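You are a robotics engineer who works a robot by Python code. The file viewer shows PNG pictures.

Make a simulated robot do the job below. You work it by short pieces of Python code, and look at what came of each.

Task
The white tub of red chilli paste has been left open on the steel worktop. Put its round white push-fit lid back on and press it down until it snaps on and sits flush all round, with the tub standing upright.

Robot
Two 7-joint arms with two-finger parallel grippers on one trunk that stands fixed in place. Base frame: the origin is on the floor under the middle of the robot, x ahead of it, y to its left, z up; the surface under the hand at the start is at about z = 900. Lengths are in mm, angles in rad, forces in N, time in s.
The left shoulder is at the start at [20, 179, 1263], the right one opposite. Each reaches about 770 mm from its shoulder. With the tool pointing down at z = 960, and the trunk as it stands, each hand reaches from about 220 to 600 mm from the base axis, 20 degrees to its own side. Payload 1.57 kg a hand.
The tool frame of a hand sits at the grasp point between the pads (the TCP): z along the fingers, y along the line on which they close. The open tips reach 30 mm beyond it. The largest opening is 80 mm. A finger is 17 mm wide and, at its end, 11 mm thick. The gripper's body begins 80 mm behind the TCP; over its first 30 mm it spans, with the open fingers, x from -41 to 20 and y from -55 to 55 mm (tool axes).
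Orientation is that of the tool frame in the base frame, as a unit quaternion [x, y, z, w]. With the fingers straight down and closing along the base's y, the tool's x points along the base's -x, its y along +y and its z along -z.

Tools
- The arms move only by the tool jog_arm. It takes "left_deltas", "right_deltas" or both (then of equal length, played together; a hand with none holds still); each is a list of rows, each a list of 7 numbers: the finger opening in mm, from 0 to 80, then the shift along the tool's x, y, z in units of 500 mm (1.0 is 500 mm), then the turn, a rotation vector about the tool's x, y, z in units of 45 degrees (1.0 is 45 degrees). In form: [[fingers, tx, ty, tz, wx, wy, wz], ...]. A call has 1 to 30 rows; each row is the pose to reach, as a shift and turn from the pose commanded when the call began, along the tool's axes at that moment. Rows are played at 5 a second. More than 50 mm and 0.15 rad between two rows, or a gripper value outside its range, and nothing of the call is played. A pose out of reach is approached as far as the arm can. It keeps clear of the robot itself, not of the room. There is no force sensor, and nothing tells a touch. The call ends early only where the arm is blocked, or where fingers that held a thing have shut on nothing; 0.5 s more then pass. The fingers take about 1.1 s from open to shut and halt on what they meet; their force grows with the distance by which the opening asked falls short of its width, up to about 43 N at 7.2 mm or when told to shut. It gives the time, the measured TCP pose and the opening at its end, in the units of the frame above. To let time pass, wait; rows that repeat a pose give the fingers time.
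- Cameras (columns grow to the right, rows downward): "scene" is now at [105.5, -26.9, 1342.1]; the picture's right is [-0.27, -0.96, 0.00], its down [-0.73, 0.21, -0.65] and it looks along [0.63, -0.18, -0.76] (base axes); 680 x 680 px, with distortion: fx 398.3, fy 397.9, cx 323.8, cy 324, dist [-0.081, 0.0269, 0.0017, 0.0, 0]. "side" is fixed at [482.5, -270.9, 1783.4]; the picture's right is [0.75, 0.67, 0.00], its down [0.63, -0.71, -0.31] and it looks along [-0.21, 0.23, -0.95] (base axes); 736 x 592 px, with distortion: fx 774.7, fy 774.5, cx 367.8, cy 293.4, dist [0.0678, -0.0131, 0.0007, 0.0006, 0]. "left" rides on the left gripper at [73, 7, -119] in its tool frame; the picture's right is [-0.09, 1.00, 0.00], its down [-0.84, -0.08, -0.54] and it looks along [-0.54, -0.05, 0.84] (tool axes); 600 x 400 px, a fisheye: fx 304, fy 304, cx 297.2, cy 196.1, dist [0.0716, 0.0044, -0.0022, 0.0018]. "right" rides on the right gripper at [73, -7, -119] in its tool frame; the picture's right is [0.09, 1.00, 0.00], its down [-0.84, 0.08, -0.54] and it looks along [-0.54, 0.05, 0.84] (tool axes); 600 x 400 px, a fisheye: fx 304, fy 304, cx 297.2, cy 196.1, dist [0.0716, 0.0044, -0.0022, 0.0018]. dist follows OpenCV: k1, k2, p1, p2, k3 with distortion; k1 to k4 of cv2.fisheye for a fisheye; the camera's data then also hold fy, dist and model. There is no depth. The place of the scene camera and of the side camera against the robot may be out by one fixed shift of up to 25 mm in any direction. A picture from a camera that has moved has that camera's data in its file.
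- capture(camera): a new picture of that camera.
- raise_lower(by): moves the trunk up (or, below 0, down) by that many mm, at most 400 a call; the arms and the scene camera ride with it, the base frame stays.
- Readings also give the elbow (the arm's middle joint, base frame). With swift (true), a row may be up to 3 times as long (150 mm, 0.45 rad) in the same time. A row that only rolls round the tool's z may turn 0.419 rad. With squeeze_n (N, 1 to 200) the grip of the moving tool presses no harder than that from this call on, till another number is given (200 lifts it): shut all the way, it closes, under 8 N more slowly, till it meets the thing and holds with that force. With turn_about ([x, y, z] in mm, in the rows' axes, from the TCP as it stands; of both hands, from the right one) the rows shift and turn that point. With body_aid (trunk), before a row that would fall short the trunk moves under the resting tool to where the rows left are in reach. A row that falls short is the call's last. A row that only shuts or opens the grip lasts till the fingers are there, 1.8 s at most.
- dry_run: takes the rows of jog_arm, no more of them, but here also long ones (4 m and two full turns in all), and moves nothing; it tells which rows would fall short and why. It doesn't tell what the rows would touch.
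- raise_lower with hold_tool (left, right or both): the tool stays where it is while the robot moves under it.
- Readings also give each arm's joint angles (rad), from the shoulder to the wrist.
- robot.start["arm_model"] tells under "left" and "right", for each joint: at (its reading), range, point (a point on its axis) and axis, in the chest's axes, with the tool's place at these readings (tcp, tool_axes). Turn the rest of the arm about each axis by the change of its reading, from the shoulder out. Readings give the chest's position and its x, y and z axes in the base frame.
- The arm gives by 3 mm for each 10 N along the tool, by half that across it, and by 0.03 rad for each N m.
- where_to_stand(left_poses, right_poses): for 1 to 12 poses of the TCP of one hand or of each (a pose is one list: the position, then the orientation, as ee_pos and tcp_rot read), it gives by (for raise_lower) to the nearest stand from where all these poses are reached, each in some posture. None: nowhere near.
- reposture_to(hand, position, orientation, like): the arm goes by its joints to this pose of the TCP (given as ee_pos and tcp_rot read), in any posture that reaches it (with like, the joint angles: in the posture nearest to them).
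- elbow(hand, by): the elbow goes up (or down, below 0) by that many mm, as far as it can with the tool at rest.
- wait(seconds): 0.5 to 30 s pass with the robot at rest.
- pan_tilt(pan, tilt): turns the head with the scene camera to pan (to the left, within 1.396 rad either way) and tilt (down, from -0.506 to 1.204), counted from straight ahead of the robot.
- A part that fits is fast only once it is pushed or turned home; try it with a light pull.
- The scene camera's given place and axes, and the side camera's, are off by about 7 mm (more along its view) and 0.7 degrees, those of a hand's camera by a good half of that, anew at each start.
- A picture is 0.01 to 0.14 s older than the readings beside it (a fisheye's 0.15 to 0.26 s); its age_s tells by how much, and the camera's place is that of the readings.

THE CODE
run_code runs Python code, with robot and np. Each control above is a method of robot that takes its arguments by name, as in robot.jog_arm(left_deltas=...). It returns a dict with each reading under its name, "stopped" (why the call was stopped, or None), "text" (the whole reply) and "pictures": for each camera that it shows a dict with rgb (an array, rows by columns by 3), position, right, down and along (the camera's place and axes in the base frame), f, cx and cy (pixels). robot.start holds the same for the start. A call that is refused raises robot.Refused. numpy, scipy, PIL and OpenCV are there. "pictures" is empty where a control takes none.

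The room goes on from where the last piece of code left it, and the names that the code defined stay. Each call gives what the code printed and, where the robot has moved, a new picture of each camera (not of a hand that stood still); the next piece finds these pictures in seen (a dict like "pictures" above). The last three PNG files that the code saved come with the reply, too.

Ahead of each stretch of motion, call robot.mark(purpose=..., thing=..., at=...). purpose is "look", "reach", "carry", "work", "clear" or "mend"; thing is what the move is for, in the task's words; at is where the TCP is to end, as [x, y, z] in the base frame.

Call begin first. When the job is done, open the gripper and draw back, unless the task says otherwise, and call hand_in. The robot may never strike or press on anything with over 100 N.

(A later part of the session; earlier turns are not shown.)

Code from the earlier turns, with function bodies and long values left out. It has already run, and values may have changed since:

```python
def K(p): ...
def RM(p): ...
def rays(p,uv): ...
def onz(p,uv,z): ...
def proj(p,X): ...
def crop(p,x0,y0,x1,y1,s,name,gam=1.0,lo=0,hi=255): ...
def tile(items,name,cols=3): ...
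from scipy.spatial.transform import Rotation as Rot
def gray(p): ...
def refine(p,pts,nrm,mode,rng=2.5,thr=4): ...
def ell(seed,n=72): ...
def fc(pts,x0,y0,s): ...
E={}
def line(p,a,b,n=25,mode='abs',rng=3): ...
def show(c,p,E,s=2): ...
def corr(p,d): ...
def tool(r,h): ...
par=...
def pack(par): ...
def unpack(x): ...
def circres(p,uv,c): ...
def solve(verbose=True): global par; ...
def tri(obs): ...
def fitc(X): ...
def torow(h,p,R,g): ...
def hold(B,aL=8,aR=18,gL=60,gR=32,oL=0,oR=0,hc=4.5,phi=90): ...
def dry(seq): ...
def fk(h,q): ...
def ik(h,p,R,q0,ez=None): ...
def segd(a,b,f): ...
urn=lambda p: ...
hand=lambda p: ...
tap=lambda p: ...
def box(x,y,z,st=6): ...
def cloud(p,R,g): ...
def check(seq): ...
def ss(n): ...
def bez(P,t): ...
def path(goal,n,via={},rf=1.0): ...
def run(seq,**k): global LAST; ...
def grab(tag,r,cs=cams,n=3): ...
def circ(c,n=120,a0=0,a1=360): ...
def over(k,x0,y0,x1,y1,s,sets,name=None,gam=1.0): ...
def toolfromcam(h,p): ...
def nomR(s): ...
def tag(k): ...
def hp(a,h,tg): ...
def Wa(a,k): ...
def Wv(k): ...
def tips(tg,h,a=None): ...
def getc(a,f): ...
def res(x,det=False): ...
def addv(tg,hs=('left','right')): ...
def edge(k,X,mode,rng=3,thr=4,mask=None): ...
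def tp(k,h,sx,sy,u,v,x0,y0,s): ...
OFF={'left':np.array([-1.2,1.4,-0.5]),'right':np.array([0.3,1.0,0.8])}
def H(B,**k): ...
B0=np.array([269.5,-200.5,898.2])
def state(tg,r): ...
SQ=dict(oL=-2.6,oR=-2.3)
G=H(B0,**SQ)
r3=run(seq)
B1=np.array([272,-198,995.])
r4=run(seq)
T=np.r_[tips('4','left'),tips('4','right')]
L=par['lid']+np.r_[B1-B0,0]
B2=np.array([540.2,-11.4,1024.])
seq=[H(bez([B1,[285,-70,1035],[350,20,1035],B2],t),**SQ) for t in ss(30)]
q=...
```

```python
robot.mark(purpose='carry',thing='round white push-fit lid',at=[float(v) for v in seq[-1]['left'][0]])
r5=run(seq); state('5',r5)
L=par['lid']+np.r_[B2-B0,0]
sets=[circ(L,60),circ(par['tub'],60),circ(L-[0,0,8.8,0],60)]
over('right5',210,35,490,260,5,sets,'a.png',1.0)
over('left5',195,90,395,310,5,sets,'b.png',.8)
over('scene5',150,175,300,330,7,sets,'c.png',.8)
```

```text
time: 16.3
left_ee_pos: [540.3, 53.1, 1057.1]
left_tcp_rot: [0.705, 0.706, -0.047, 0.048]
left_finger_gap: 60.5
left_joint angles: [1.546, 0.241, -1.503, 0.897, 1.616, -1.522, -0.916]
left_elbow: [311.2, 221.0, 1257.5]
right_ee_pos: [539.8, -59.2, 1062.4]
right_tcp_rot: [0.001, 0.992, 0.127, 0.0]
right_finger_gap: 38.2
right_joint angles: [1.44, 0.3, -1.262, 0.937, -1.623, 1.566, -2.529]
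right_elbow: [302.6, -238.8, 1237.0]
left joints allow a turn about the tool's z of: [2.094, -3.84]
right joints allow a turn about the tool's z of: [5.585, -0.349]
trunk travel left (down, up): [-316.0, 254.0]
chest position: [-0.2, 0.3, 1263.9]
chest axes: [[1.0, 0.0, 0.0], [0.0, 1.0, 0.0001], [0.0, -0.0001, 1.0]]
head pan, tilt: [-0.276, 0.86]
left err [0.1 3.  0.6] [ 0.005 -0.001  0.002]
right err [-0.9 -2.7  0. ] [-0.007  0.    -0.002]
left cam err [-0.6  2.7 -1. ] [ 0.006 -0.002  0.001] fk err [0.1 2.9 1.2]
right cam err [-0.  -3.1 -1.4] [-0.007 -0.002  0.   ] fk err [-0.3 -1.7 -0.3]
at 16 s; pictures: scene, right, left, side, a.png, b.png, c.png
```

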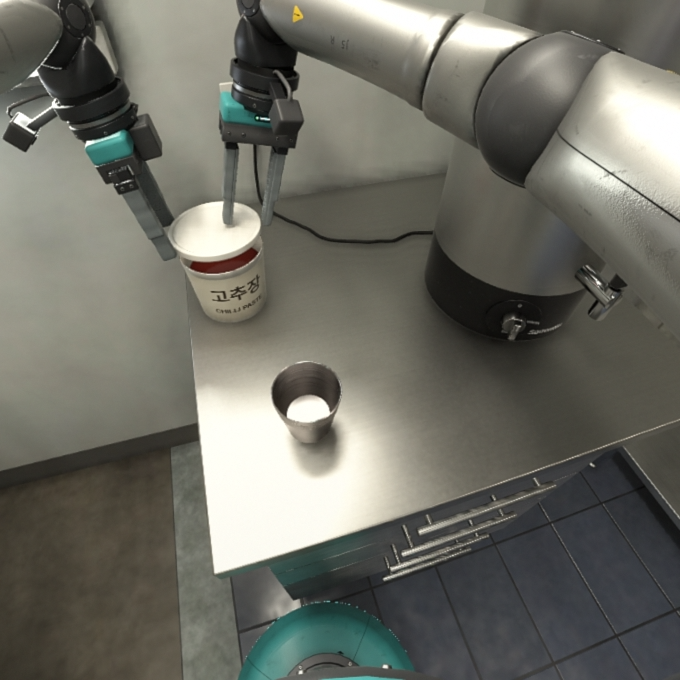

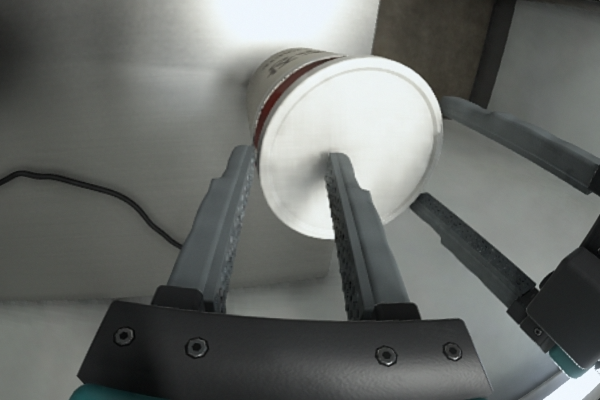

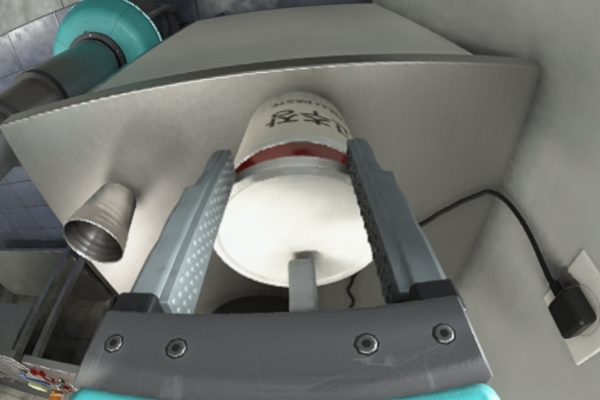

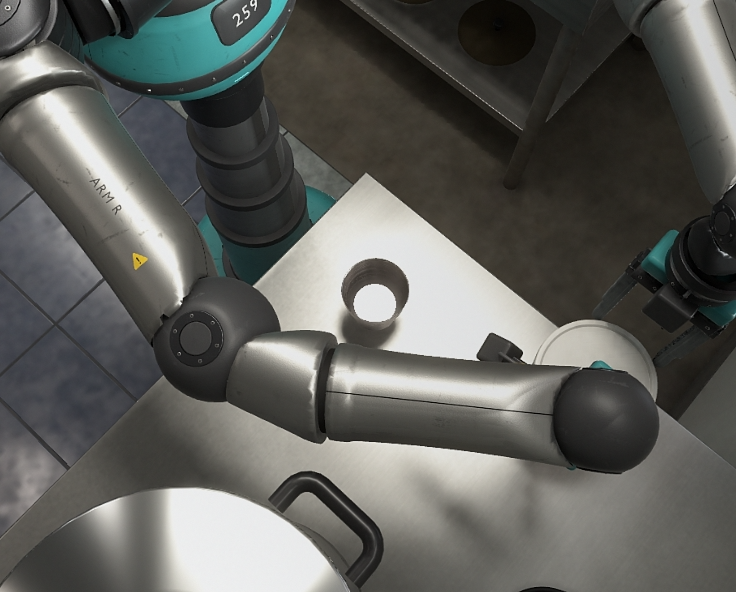

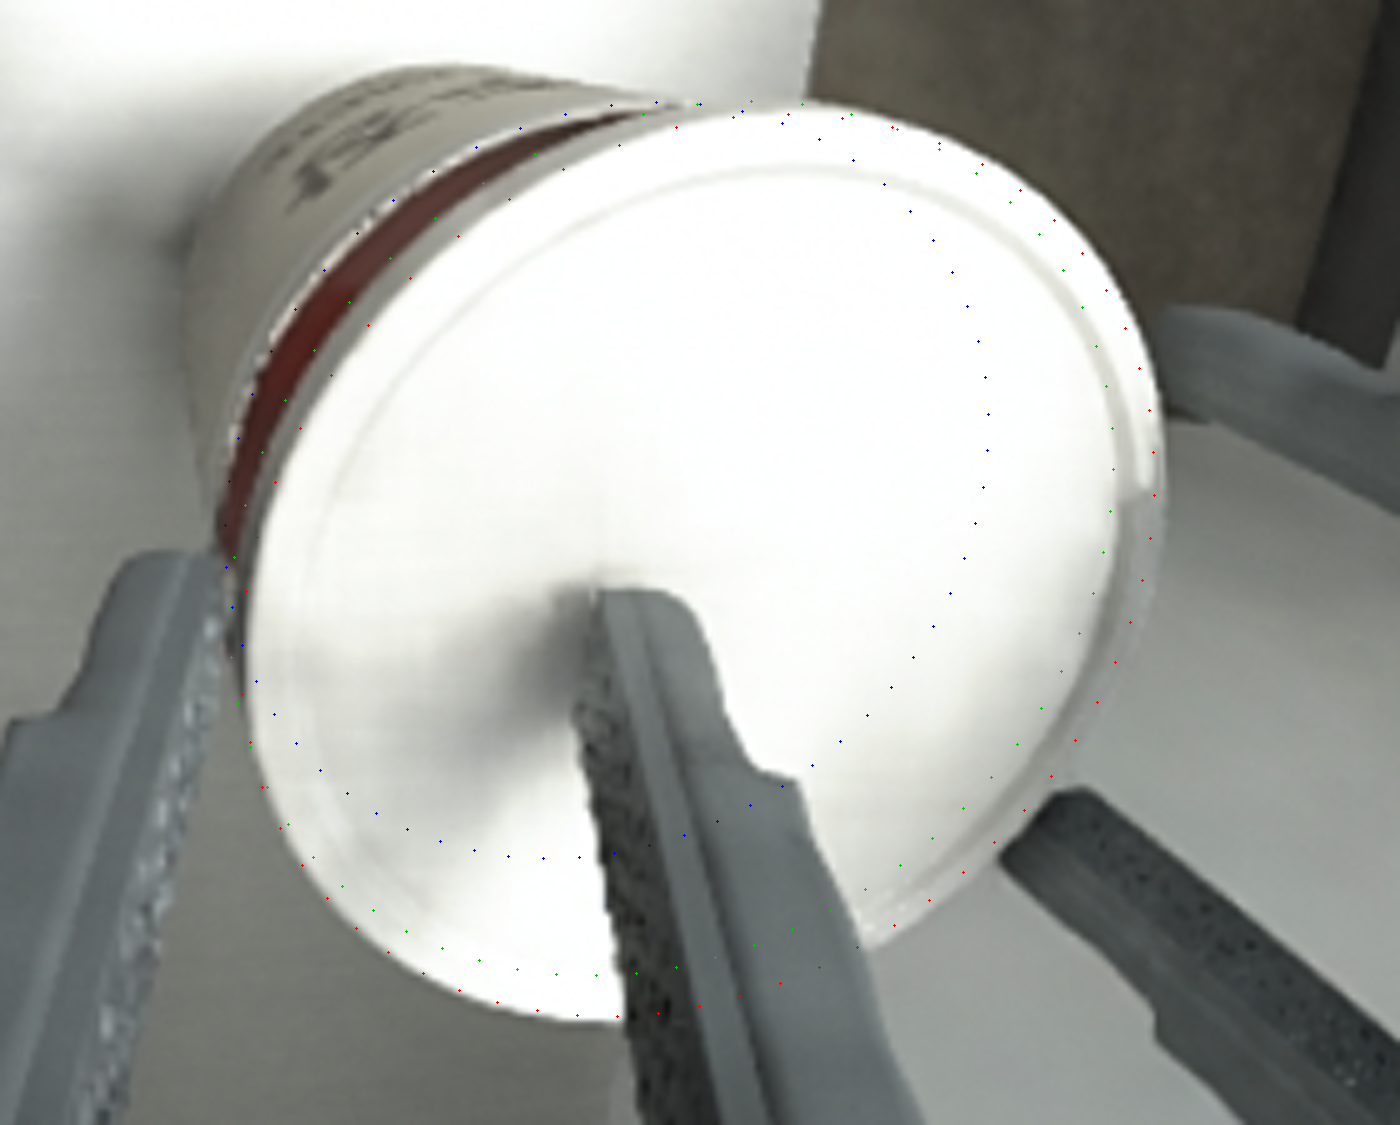

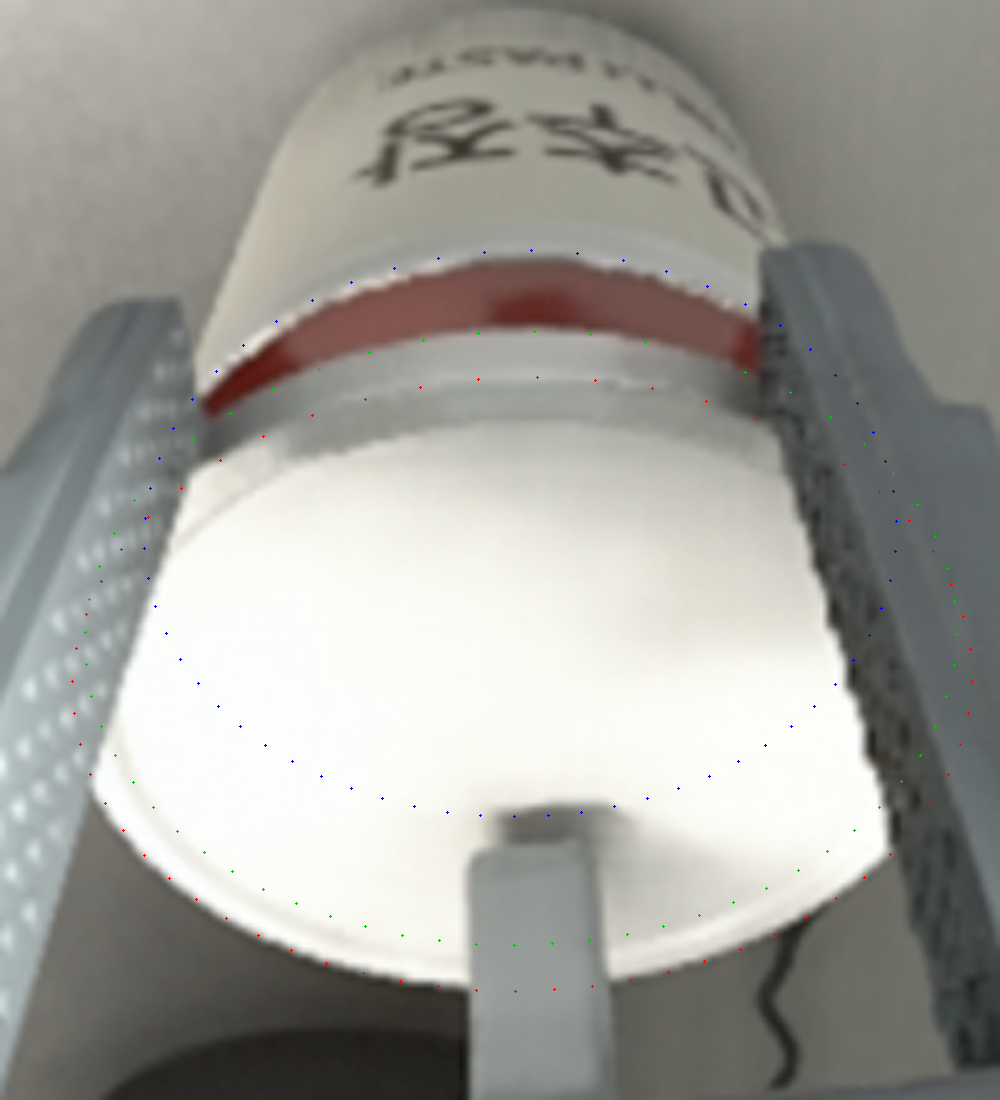

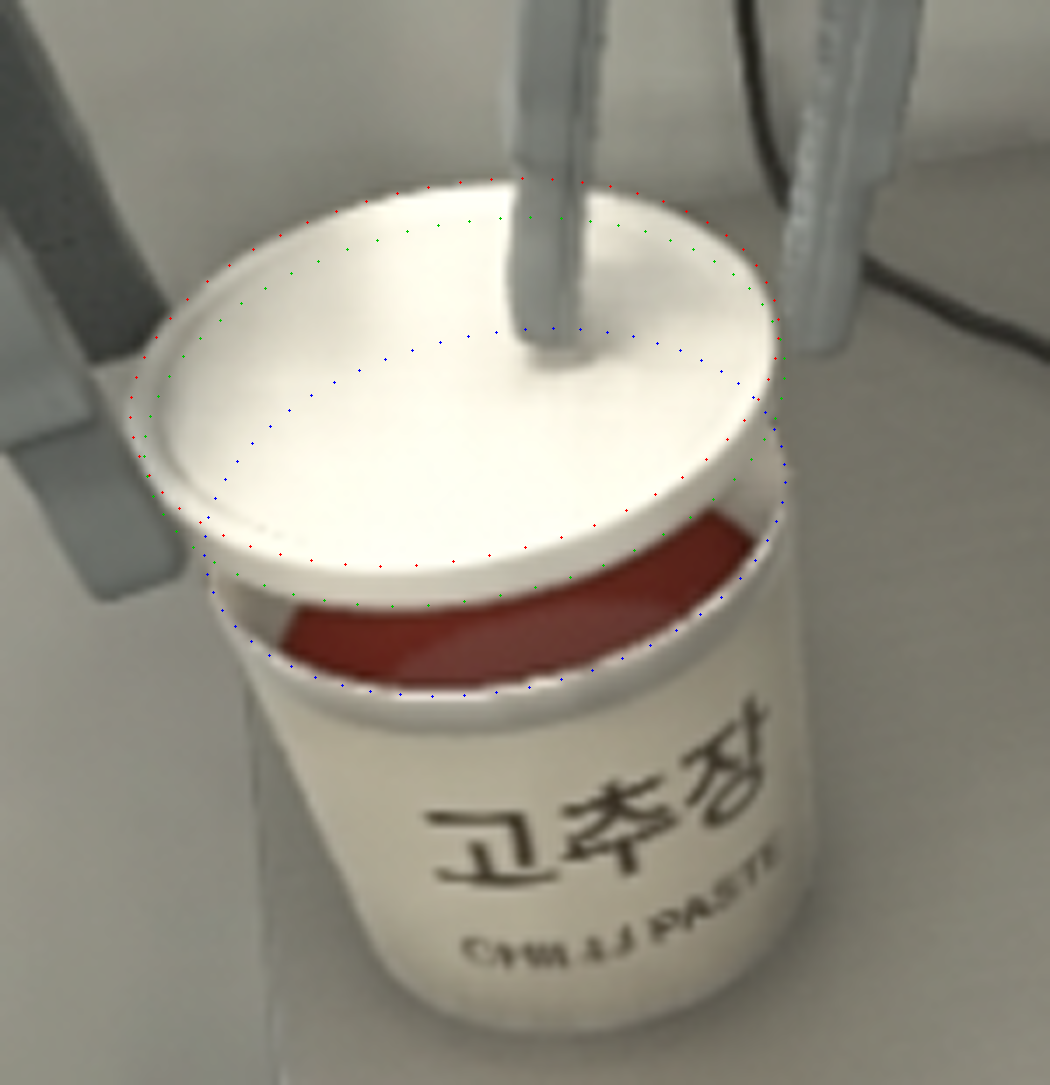

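```python
def frame(c):
    return Rot.from_rotvec([c[4],c[5],0]).as_matrix() if len(c)>4 else np.eye(3)
def circ(c,n=120,a0=0,a1=360):
    t=np.radians(np.linspace(a0,a1,n,endpoint=False)); return np.c_[c[3]*np.cos(t),c[3]*np.sin(t),0*t]@frame(c).T+c[:3]
def circres(p,uv,c):
    F=frame(c); N=F[:,2]; d=rays(p,uv); o=p['position']; X=o+d*(((c[:3]-o)@N)/(d@N))[:,None]
    n=X-c[:3]; n/=np.linalg.norm(n,axis=1)[:,None]; Q=c[:3]+n*c[3]; q=proj(p,Q); t=proj(p,Q+np.cross(N,n)*0.1)-q; t/=np.linalg.norm(t,axis=1)[:,None]
    e=uv-q; return e[:,0]*t[:,1]-e[:,1]*t[:,0]
def getc(a,f):
    if f=='lidb': return np.r_[a['lid'][:2],a['tab'][0],a['lid'][3]+a['dr'][0]]
    if f=='tubi': return a['tub']-[0,0,0,a['wi'][0]]
    if f[0]=='L':
        v=a[f.rstrip('b')]; c=np.r_[v[:3],a['lid'][3],v[3:5]]
        if f[-1]=='b': c[:3]-=frame(c)[:,2]*(a['lid'][2]-a['tab'][0]); c[3]+=a['dr'][0]
        return c
    return a[f]
par['wi']=np.array([0.7]); par['L5']=np.r_[L[:3]+[-0.5,0,-0.3],0,0]
def lidedges(tg,bottom=True,tub=True):
    f='L'+tg; c=getc(par,f); cb=getc(par,f+'b'); ti=getc(par,'tubi')
    E['right'+tg,f]=edge('right'+tg,circ(c,80),'fall',3.5,8,mask=lambda u,v:~((u>328)&(u<388)&(v>150)))
    E['left'+tg,f]=edge('left'+tg,circ(c,80),'fall',3.5,8,mask=lambda u,v:(v>250)&(u<370)&~((u>286)&(u<320)))
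    E['scene'+tg,f]=edge('scene'+tg,circ(c,60),'fall',1.8,8,mask=lambda u,v:~((u>220)&(u<240)&(v<230)))
    E['side'+tg,f]=edge('side'+tg,circ(c,25,60,190),'fall',2.5,8)
    if bottom:
        E['right'+tg,f+'b']=edge('right'+tg,circ(cb,20,195,255),'fall',2.5,8)
        E['left'+tg,f+'b']=edge('left'+tg,circ(cb,20,66,118),'fall',2.5,8)
        E['scene'+tg,f+'b']=edge('scene'+tg,circ(cb,15,150,215),'fall',2,8)
    if tub:
        E['right'+tg,'tubi']=edge('right'+tg,circ(ti,20,192,255),'rise',2.5,8)
        E['left'+tg,'tubi']=edge('left'+tg,circ(ti,25,60,128),'rise',2.5,8)
        E['scene'+tg,'tubi']=edge('scene'+tg,circ(ti,15,140,225),'rise',2,8)
lidedges('5')
print({k:len(v) for k,v in E.items() if k[0][-1]=='5'})
solve(True)
print('offset',getc(par,'L5b')[:3]-par['tub'][:3])
sets=[circ(getc(par,'L5'),60),circ(getc(par,'tubi'),60),circ(getc(par,'L5b'),60)]
over('right5',210,35,490,260,5,sets,'a.png',1.0)
over('left5',195,90,395,310,5,sets,'b.png',.8)
over('side5',500,290,690,440,6,sets,'c.png',.8)
```

```text
{('right5', 'L5'): 62, ('left5', 'L5'): 25, ('scene5', 'L5'): 56, ('side5', 'L5'): 25, ('right5', 'L5b'): 20, ('left5', 'L5b'): 20, ('scene5', 'L5b'): 15, ('right5', 'tubi'): 20, ('left5', 'tubi'): 25, ('scene5', 'tubi'): 15}
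scene [ 7.851 10.685  2.193 -0.007 -0.007  0.01 ] +- [1.231 1.072 1.04  0.002 0.003 0.001]
side [-4.755  5.066  7.564  0.004  0.002 -0.002] +- [2.395 2.785 1.63  0.003 0.003 0.002]
left [ 3.685  1.28   2.111 -0.006  0.003  0.001] +- [0.399 0.555 0.802 0.002 0.002 0.002]
right [2.683 0.351 1.059 0.003 0.006 0.001] +- [0.435 0.552 0.867 0.002 0.002 0.002]
lid [ 269.823 -200.033  907.152   58.678] +- [0.415 0.379 0.788 0.117]
tub [ 540.629  -11.87  1000.332   55.297] +- [0.486 0.466 0.915 0.135]
cup [309.594 -70.247 973.115  36.948] +- [0.415 0.414 0.917 0.199]
tab [898.507 181.243  57.982   0.   ] +- [0.849 0.675 0.619 0.002]
tip [ 7.807 29.679] +- [0.105 0.707]
c1 [180.811  58.539] +- [0.885 0.9  ]
c2 [795.306  59.664] +- [3.322 1.664]
h_left [ 0.249 -0.621  0.994  0.001  0.     0.001] +- [0.505 0.555 0.561 0.001 0.002 0.001]
g_left [0.757] +- [0.471]
h_right [ 0.351  0.272 -0.083  0.001 -0.    -0.001] +- [0.452 0.536 0.475 0.001 0.001 0.001]
g_right [1.848] +- [0.532]
h_left1 [-1.253  0.795  0.312 -0.001  0.     0.001] +- [0.437 0.426 0.452 0.002 0.001 0.002]
g_left1 [1.589] +- [0.43]
h_right1 [ 0.383 -0.198  0.149 -0.     0.    -0.001] +- [0.389 0.418 0.43  0.001 0.001 0.002]
g_right1 [1.429] +- [0.499]
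dr [-0.052] +- [0.133]
h_left2 [-0.123 -0.331  0.671  0.002 -0.     0.002] +- [0.444 0.42  0.516 0.002 0.001 0.003]
g_left2 [1.486] +- [0.454]
h_right2 [ 0.339 -1.276 -0.35   0.001  0.    -0.002] +- [0.4   0.426 0.452 0.002 0.001 0.002]
g_right2 [1.366] +- [0.481]
h_left3 [ 0.979 -0.069  0.415 -0.     0.001  0.002] +- [1.143 0.639 0.735 0.001 0.002 0.002]
g_left3 [-0.] +- [1.5]
h_right3 [-0.412 -0.109 -0.64  -0.     0.001 -0.002] +- [0.734 0.643 0.865 0.001 0.002 0.002]
g_right3 [-0.] +- [1.5]
h_left4 [-0.734 -0.426  0.84  -0.    -0.     0.001] +- [0.933 0.741 1.018 0.001 0.001 0.002]
g_left4 [-0.] +- [1.5]
h_right4 [-0.345  0.002 -0.442 -0.     0.002 -0.001] +- [0.705 0.636 0.748 0.001 0.002 0.002]
g_right4 [-0.] +- [1.5]
h_left5 [ 0.326  0.035  0.516 -0.001 -0.     0.   ] +- [0.489 0.499 0.626 0.001 0.001 0.001]
g_left5 [0.] +- [1.5]
h_right5 [-0.445  0.713 -0.587  0.     0.001 -0.001] +- [0.479 0.47  0.617 0.001 0.002 0.002]
g_right5 [0.] +- [1.5]
wi [0.89] +- [0.209]
L5 [ 539.932  -10.17  1032.98     0.007   -0.003] +- [0.475 0.467 0.884 0.003 0.003]
{('pv', 'left'): 0.58, ('pr', 'left'): 0.79, ('pg', 'left'): 0.5, ('pv', 'right'): 0.29, ('pr', 'right'): 0.6, ('pg', 'right'): 1.23, ('pv', 'left1'): 0.77, ('pr', 'left1'): 0.74, ('pg', 'left1'): 1.06, ('pv', 'right1'): 0.27, ('pr', 'right1'): 0.39, ('pg', 'right1'): 0.95, ('pv', 'left2'): 0.61, ('pr', 'left2'): 0.79, ('pg', 'left2'): 0.99, ('pv', 'right2'): 0.78, ('pr', 'right2'): 0.77, ('pg', 'right2'): 0.91, ('pv', 'left3'): 0.64, ('pr', 'left3'): 0.64, ('pg', 'left3'): 0.0, ('pv', 'right3'): 0.56, ('pr', 'right3'): 0.56, ('pg', 'right3'): 0.0, ('pv', 'left4'): 0.6, ('pr', 'left4'): 0.6, ('pg', 'left4'): 0.0, ('pv', 'right4'): 0.45, ('pr', 'right4'): 0.45, ('pg', 'right4'): 0.0, ('pv', 'left5'): 0.31, ('pr', 'left5'):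 0.54, ('pg', 'left5'): 0.0, ('pv', 'right5'): 0.56, ('pr', 'right5'): 0.96, ('pg', 'right5'): 0.0, ('prior', 'scene'): 0.83, ('prior', 'side'): 0.44, ('prior', 'left'): 0.89, ('prior', 'right'): 0.72, ('scene', 'lid'): 0.37, ('side', 'lid'): 0.5, ('left', 'lid'): 0.53, ('right', 'lid'): 0.51, ('scene', 'tub'): 0.37, ('side', 'tub'): 0.33, ('left', 'tub'): 0.51, ('scene', 'front'): 0.24, ('scene', 'ledge'): 0.13, ('side', 'front'): 0.3, ('side', 'ledge'): 0.29, ('right', 'front'): 0.2, ('right', 'ledge'): 0.26, ('left', 'ledge'): 0.1, ('scene', 'cup'): 0.58, ('side', 'cup'): 0.4, ('left', 'cup'): 0.51, ('right', 'cup'): 1.6, ('right1', 'lid'): 0.5, ('left1', 'lid'): 0.23, ('right1', 'lidb'): 0.39, ('scene', 'lidb'): 0.26, ('left1', 'cup'): 0.45, ('right2', 'lid'): 0.35, ('left2', 'lid'): 0.27, ('right2', 'lidb'): 0.28, ('left2', 'lidb'): 0.39, ('right5', 'L5'): 0.71, ('left5', 'L5'): 0.25, ('scene5', 'L5'): 0.31, ('side5', 'L5'): 0.45, ('right5', 'L5b'): 0.26, ('left5', 'L5b'): 0.25, ('scene5', 'L5b'): 0.22, ('right5', 'tubi'): 0.51, ('left5', 'tubi'): 0.7, ('scene5', 'tubi'): 0.41, ('tip', 0, 'scene', 'left'): 0.64, ('tip', 1, 'scene', 'left'): 0.49, ('tip', 2, 'scene', 'left'): 0.89, ('tip', 3, 'scene', 'right'): 0.97, ('tip', 4, 'scene', 'right'): 0.34, ('tip', 5, 'scene', 'right'): 0.28, ('tip', 6, 'right', 'right'): 0.44, ('tip', 7, 'right', 'right'): 3.16, ('tip', 8, 'right', 'right'): 0.61, ('tip', 9, 'right', 'right'): 0.49, ('tip', 10, 'right', 'left'): 0.16, ('tip', 11, 'right', 'left'): 0.09, ('tip', 12, 'right', 'left'): 0.03, ('tip', 13, 'left', 'left'): 0.5, ('tip', 14, 'left', 'left'): 0.17, ('tip', 15, 'left', 'left'): 0.46, ('tip', 16, 'left', 'left'): 0.45, ('tip', 17, 'side', 'right'): 1.28, ('tip', 18, 'right1', 'right'): 0.42, ('tip', 19, 'right1', 'right'):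 0.74, ('tip', 20, 'right1', 'right'): 0.07, ('tip', 21, 'right1', 'left'): 1.14, ('tip', 22, 'right1', 'left'): 0.97, ('tip', 23, 'right1', 'left'): 0.7, ('tip', 24, 'left1', 'left'): 0.19, ('tip', 25, 'left1', 'left'): 0.66, ('tip', 26, 'left1', 'left'): 0.29, ('tip', 27, 'left1', 'left'): 0.33, ('tip', 28, 'scene1', 'right'): 0.66, ('tip', 29, 'scene1', 'right'): 0.34, ('tip', 30, 'right2', 'right'): 0.53, ('tip', 31, 'right2', 'right'): 0.8, ('tip', 32, 'right2', 'right'): 0.3, ('tip', 33, 'right2', 'left'): 0.27, ('tip', 34, 'left2', 'left'): 0.27, ('tip', 35, 'left2', 'left'): 0.64, ('tip', 36, 'left2', 'left'): 0.36, ('tip', 37, 'left2', 'left'): 0.24, ('c1', 'scene'): 0.26, ('c1', 'side'): 0.51, ('c1', 'right'): 0.12, ('c2', 'scene'): 0.48, ('c2', 'left'): 0.41, 'tp': 0.39, 'dr': 0.51}
offset [-0.675  1.764 24.003]
at 16 s; pictures: a.png, b.png, c.png
```

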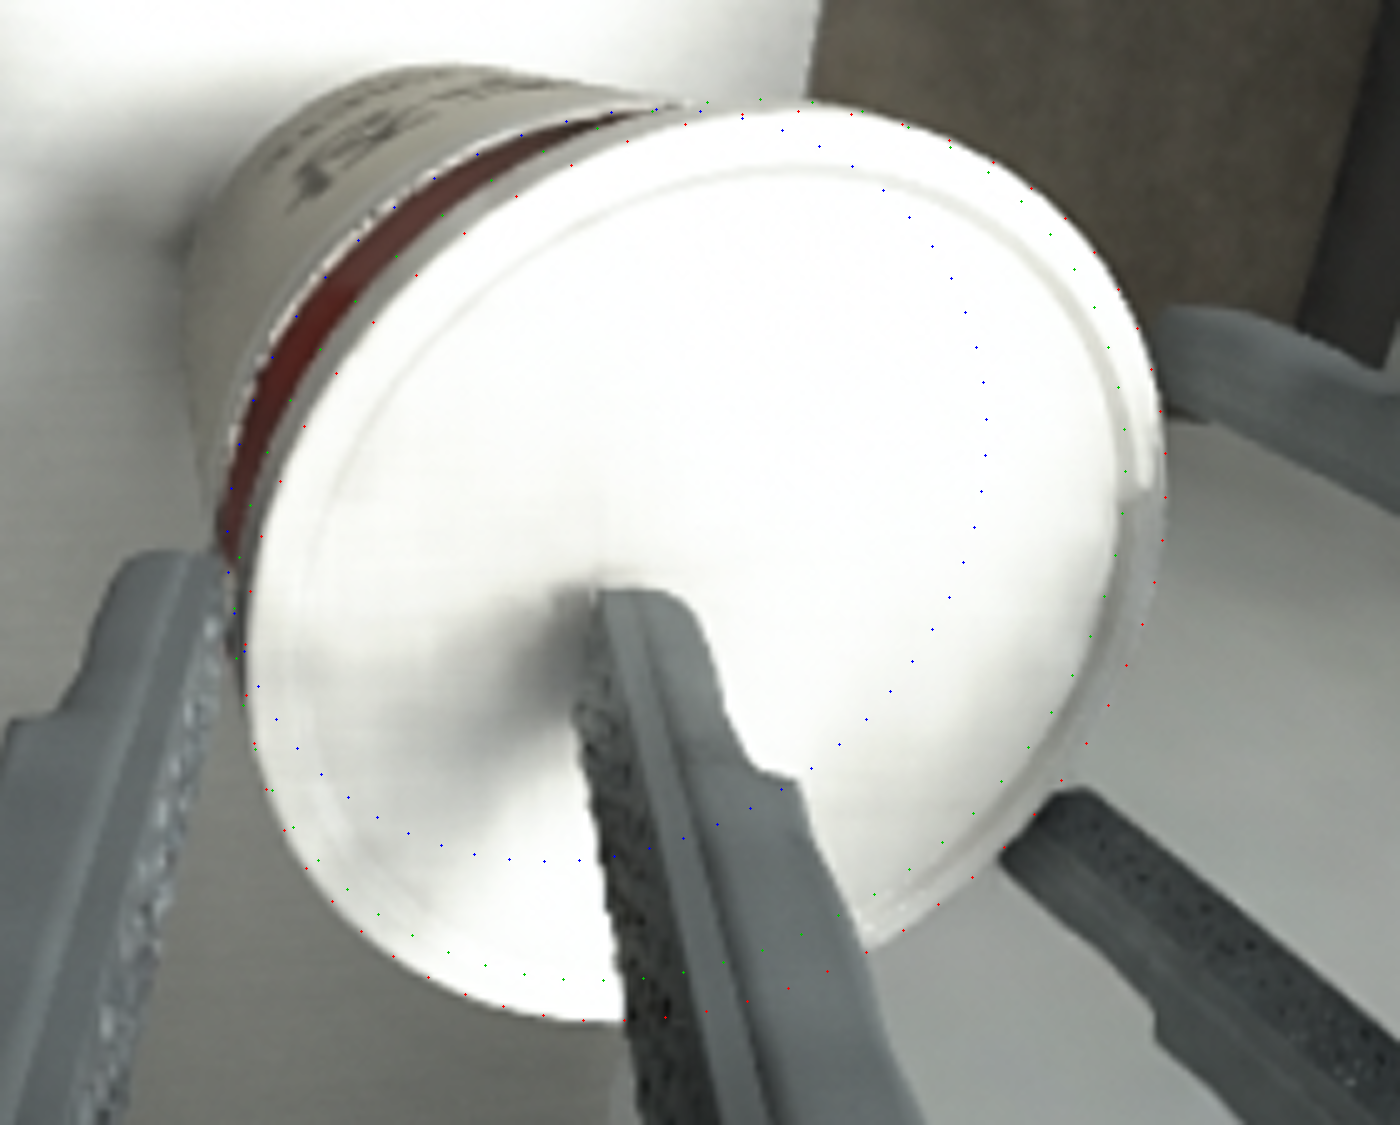

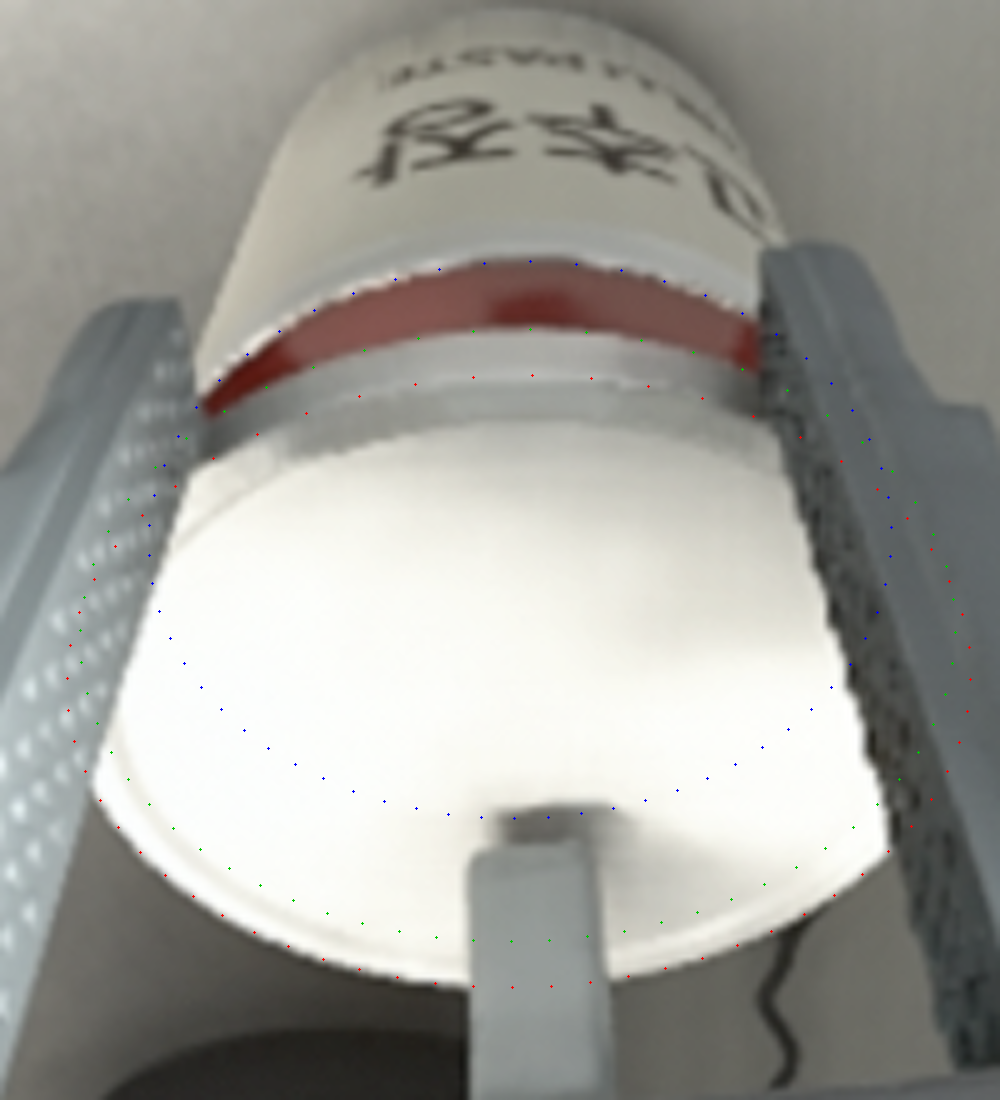

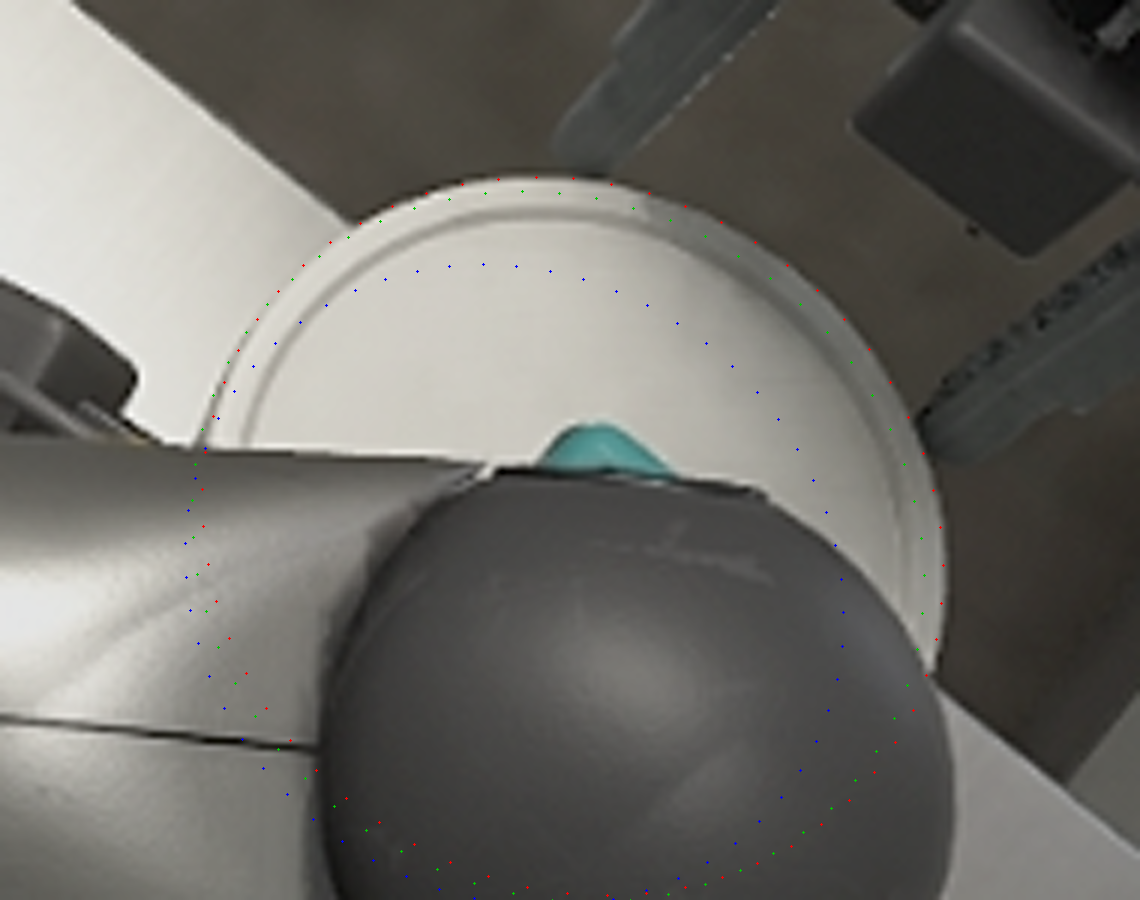

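```python
OFF['left']+=[0,0,-0.35]; OFF['right']+=[0,0,0.35]
B3=B2+[0.7,-1.6,-21]
G=H(B3,**SQ); seq=path(G,6)
robot.mark(purpose='carry',thing='round white push-fit lid',at=[float(v) for v in G['left'][0]])
r6=run(seq); state('6',r6)
import io,contextlib
def quiet():
    with contextlib.redirect_stdout(io.StringIO()): solve(False)
par['L6']=par['L5']+np.r_[B3-B2,-0.005,0]
lidedges('6',False,False); quiet(); lidedges('6',False,False); quiet()
print(par['L6'],par['tub'],'offset',getc(par,'L6b')[:3]-par['tub'][:3])
def views(tg):
    sets=[circ(getc(par,'L'+tg),40),circ(getc(par,'tub')+[0,0,-7.5,0.8],40),circ(getc(par,'L'+tg+'b'),40)]
    over('right'+tg,210,35,490,260,5,sets,'a.png',1.0); over('left'+tg,195,90,395,310,5,sets,'b.png',.8); over('scene'+tg,150,185,300,330,7,sets,'c.png',.8)
views('6')
```

```text
time: 18.0
left_ee_pos: [541.5, 50.7, 1033.8]
left_tcp_rot: [0.705, 0.706, -0.047, 0.047]
left_finger_gap: 60.6
left_joint angles: [1.536, 0.225, -1.574, 0.869, 1.656, -1.461, -0.934]
left_elbow: [311.0, 215.5, 1251.8]
right_ee_pos: [541.9, -60.9, 1041.3]
right_tcp_rot: [0.0, 0.992, 0.126, 0.001]
right_finger_gap: 38.2
right_joint angles: [1.408, 0.302, -1.272, 0.93, -1.637, 1.532, -2.543]
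right_elbow: [302.6, -238.5, 1222.4]
left joints allow a turn about the tool's z of: [1.92, -3.84]
right joints allow a turn about the tool's z of: [5.585, -0.349]
trunk travel left (down, up): [-316.0, 254.0]
chest position: [1.0, 0.9, 1261.5]
chest axes: [[1.0, 0.0, 0.0], [0.0, 1.0, 0.0], [0.0, 0.0, 1.0]]
head pan, tilt: [-0.276, 0.86]
left err [ 0.6  2.2 -1.4] [0.007 0.    0.001]
right err [ 0.5 -2.8 -0.4] [-0.009 -0.002 -0.   ]
left cam err [ 0.7  3.3 -1.4] [0.009 0.    0.   ] fk err [ 2.3  2.9 -0.8]
right cam err [ 0.3 -2.4 -0.6] [-0.011 -0.002  0.001] fk err [ 1.3 -2.  -1.6]
[ 541.418  -12.054 1011.357   -0.009   -0.004] [ 540.573  -11.759 1000.961   55.307] offset [ 0.88  -0.374  1.775]
at 18 s; pictures: scene, right, left, side, a.png, b.png, c.png
```

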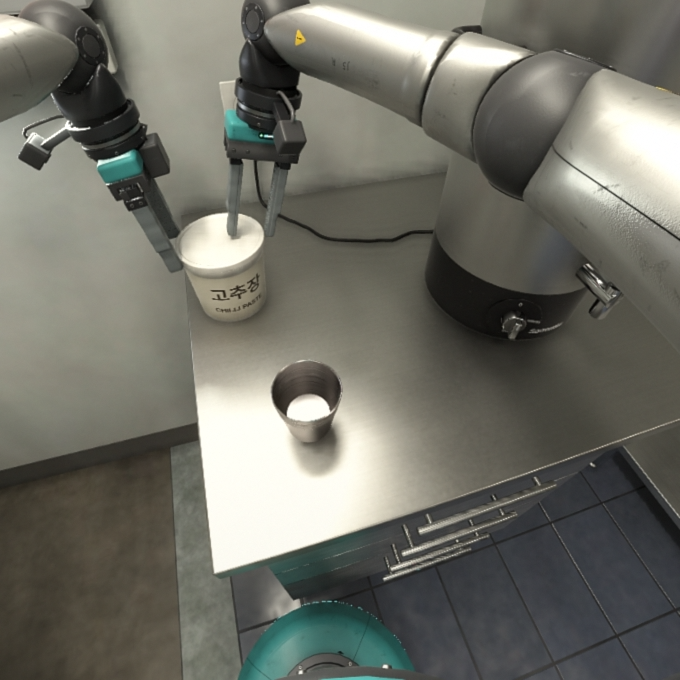

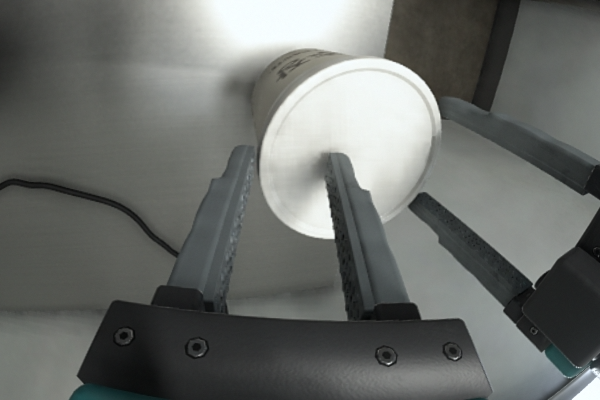

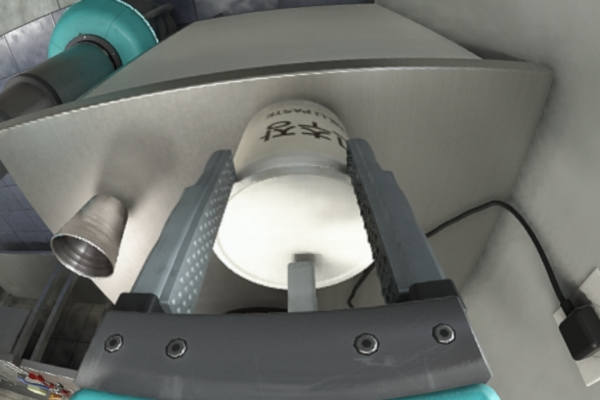

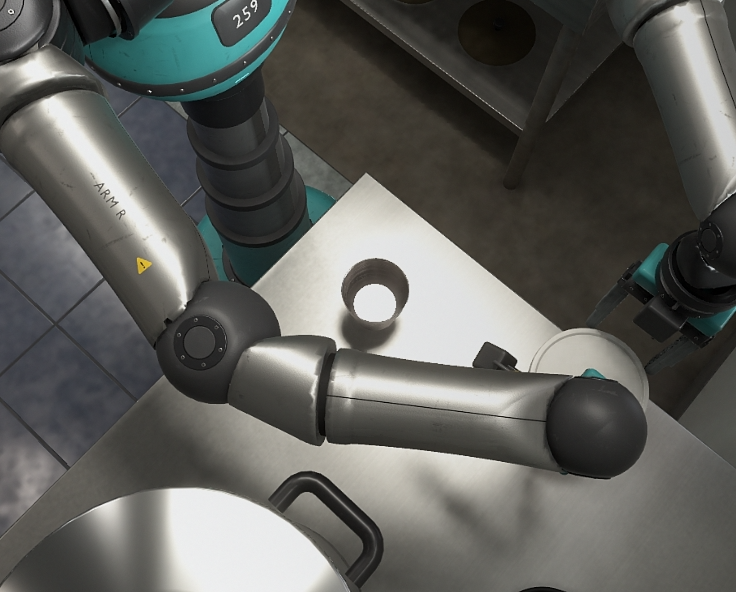

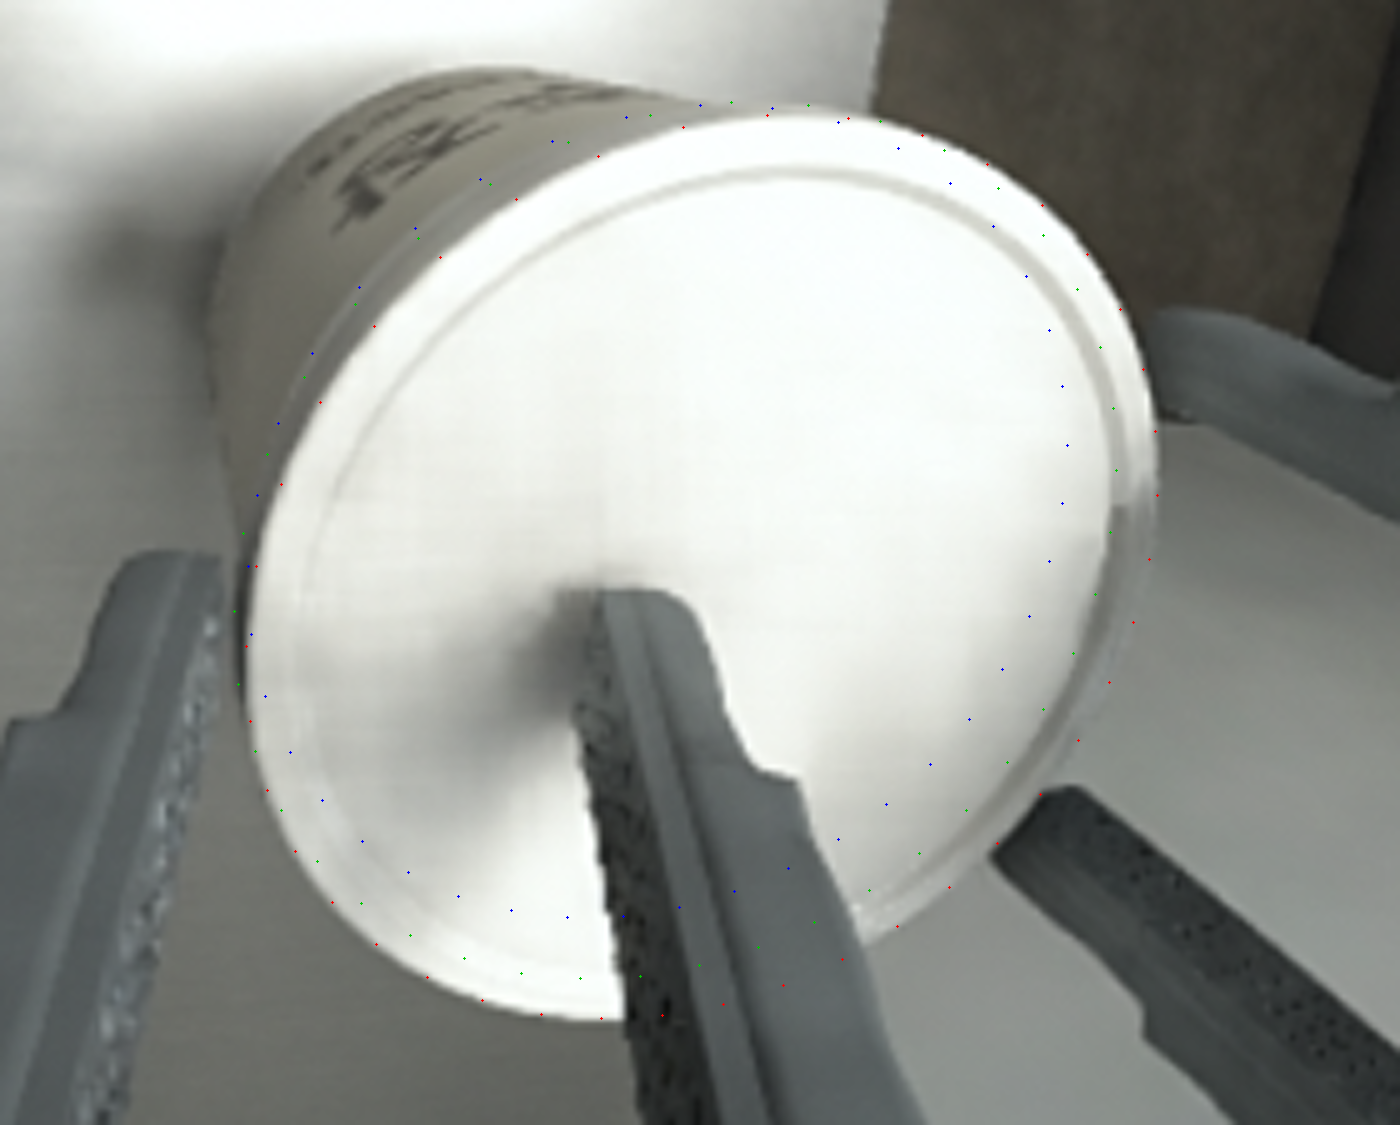

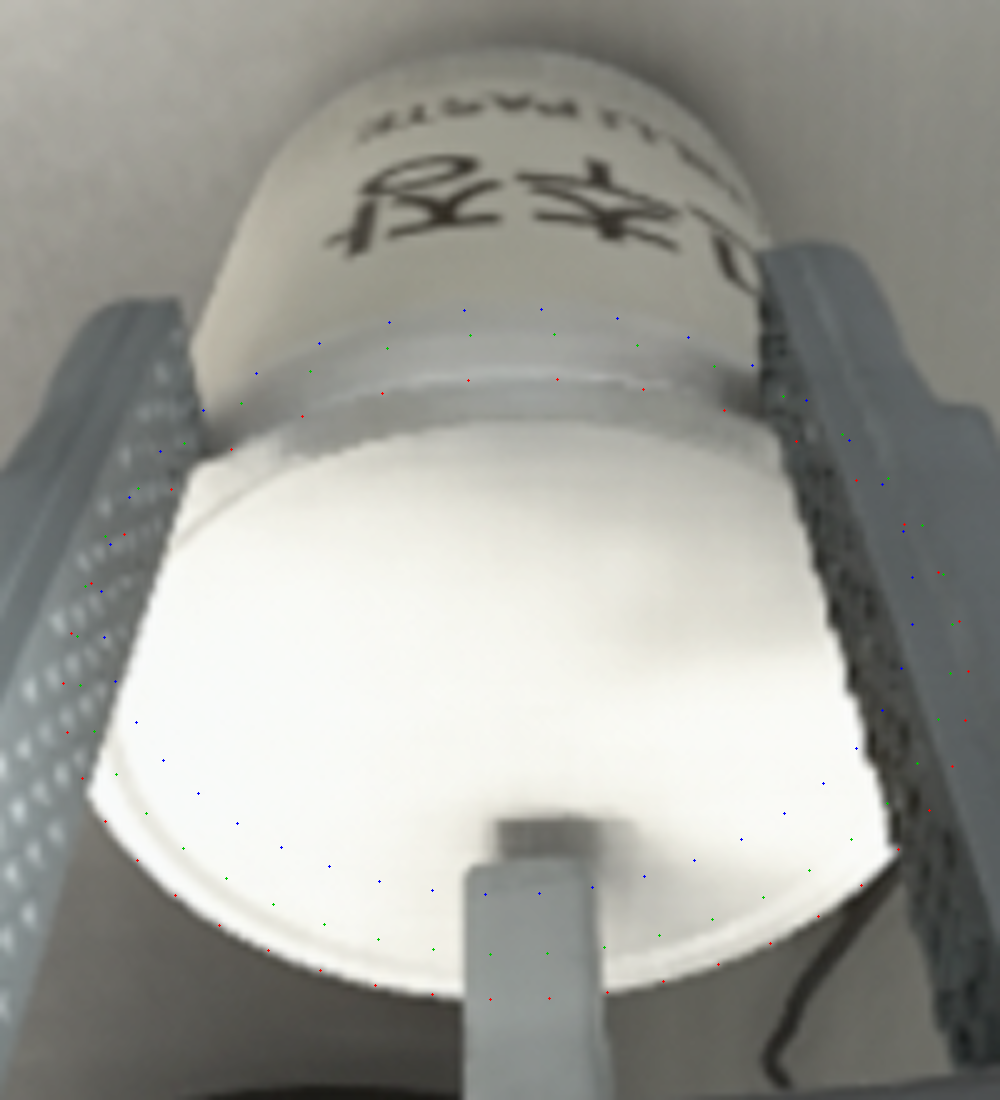

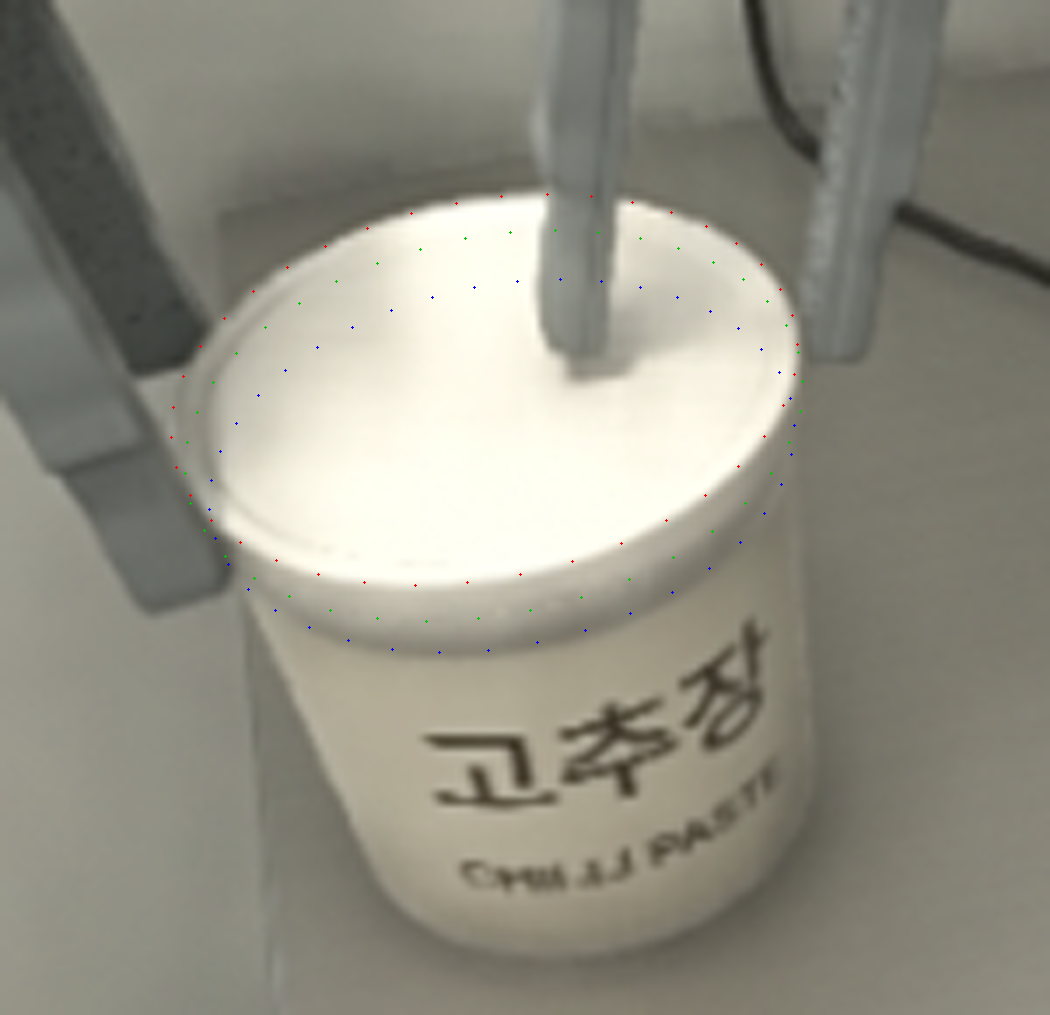

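```python
OFF['left']+=[0,0,0.35]; OFF['right']+=[0,0,-0.35]
B4=B3+[-0.7,0.3,-5.5]
G=H(B4,**SQ); seq=[H(bez([B3,B3+[-0.8,0.3,-1.5],B4],t),**SQ) for t in ss(4)]
robot.mark(purpose='carry',thing='round white push-fit lid',at=[float(v) for v in G['left'][0]])
r7=run(seq); state('7',r7)
par['L7']=par['L6']+np.r_[(B4-B3)*[1,1,.75],0.005,0]
lidedges('7',False,False); quiet(); lidedges('7',False,False); quiet()
print(par['L7'],par['tub'],'offset',getc(par,'L7b')[:3]-par['tub'][:3])
views('7')
```

```text
time: 19.1
left_ee_pos: [540.7, 50.6, 1030.7]
left_tcp_rot: [0.705, 0.706, -0.047, 0.047]
left_finger_gap: 60.5
left_joint angles: [1.527, 0.229, -1.574, 0.871, 1.655, -1.454, -0.932]
left_elbow: [311.3, 216.5, 1249.7]
right_ee_pos: [540.8, -61.6, 1036.2]
right_tcp_rot: [0.0, 0.992, 0.125, 0.0]
right_finger_gap: 38.2
right_joint angles: [1.4, 0.302, -1.276, 0.932, -1.639, 1.524, -2.545]
right_elbow: [305.6, -240.7, 1219.6]
left joints allow a turn about the tool's z of: [1.92, -3.84]
right joints allow a turn about the tool's z of: [5.585, -0.349]
trunk travel left (down, up): [-316.0, 254.0]
chest position: [0.7, 0.9, 1261.6]
chest axes: [[1.0, 0.0, 0.0002], [0.0, 1.0, 0.0], [-0.0002, 0.0, 1.0]]
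head pan, tilt: [-0.276, 0.86]
left err [0.5 1.8 0.7] [0.007 0.    0.001]
right err [ 0.1 -3.8  0.3] [-0.011  0.     0.   ]
left cam err [ 1.   3.5 -0.4] [ 0.006 -0.002 -0.   ] fk err [ 2.1  3.5 -0.1]
right cam err [ 0.1 -3.1  0.3] [-0.01  -0.     0.002] fk err [ 0.9 -1.7 -0.5]
[ 541.058  -11.97  1007.948    0.003    0.033] [ 540.55   -11.841 1001.084   55.309] offset [ 0.221 -0.102 -1.75 ]
at 19 s; pictures: scene, right, left, side, a.png, b.png, c.png
```

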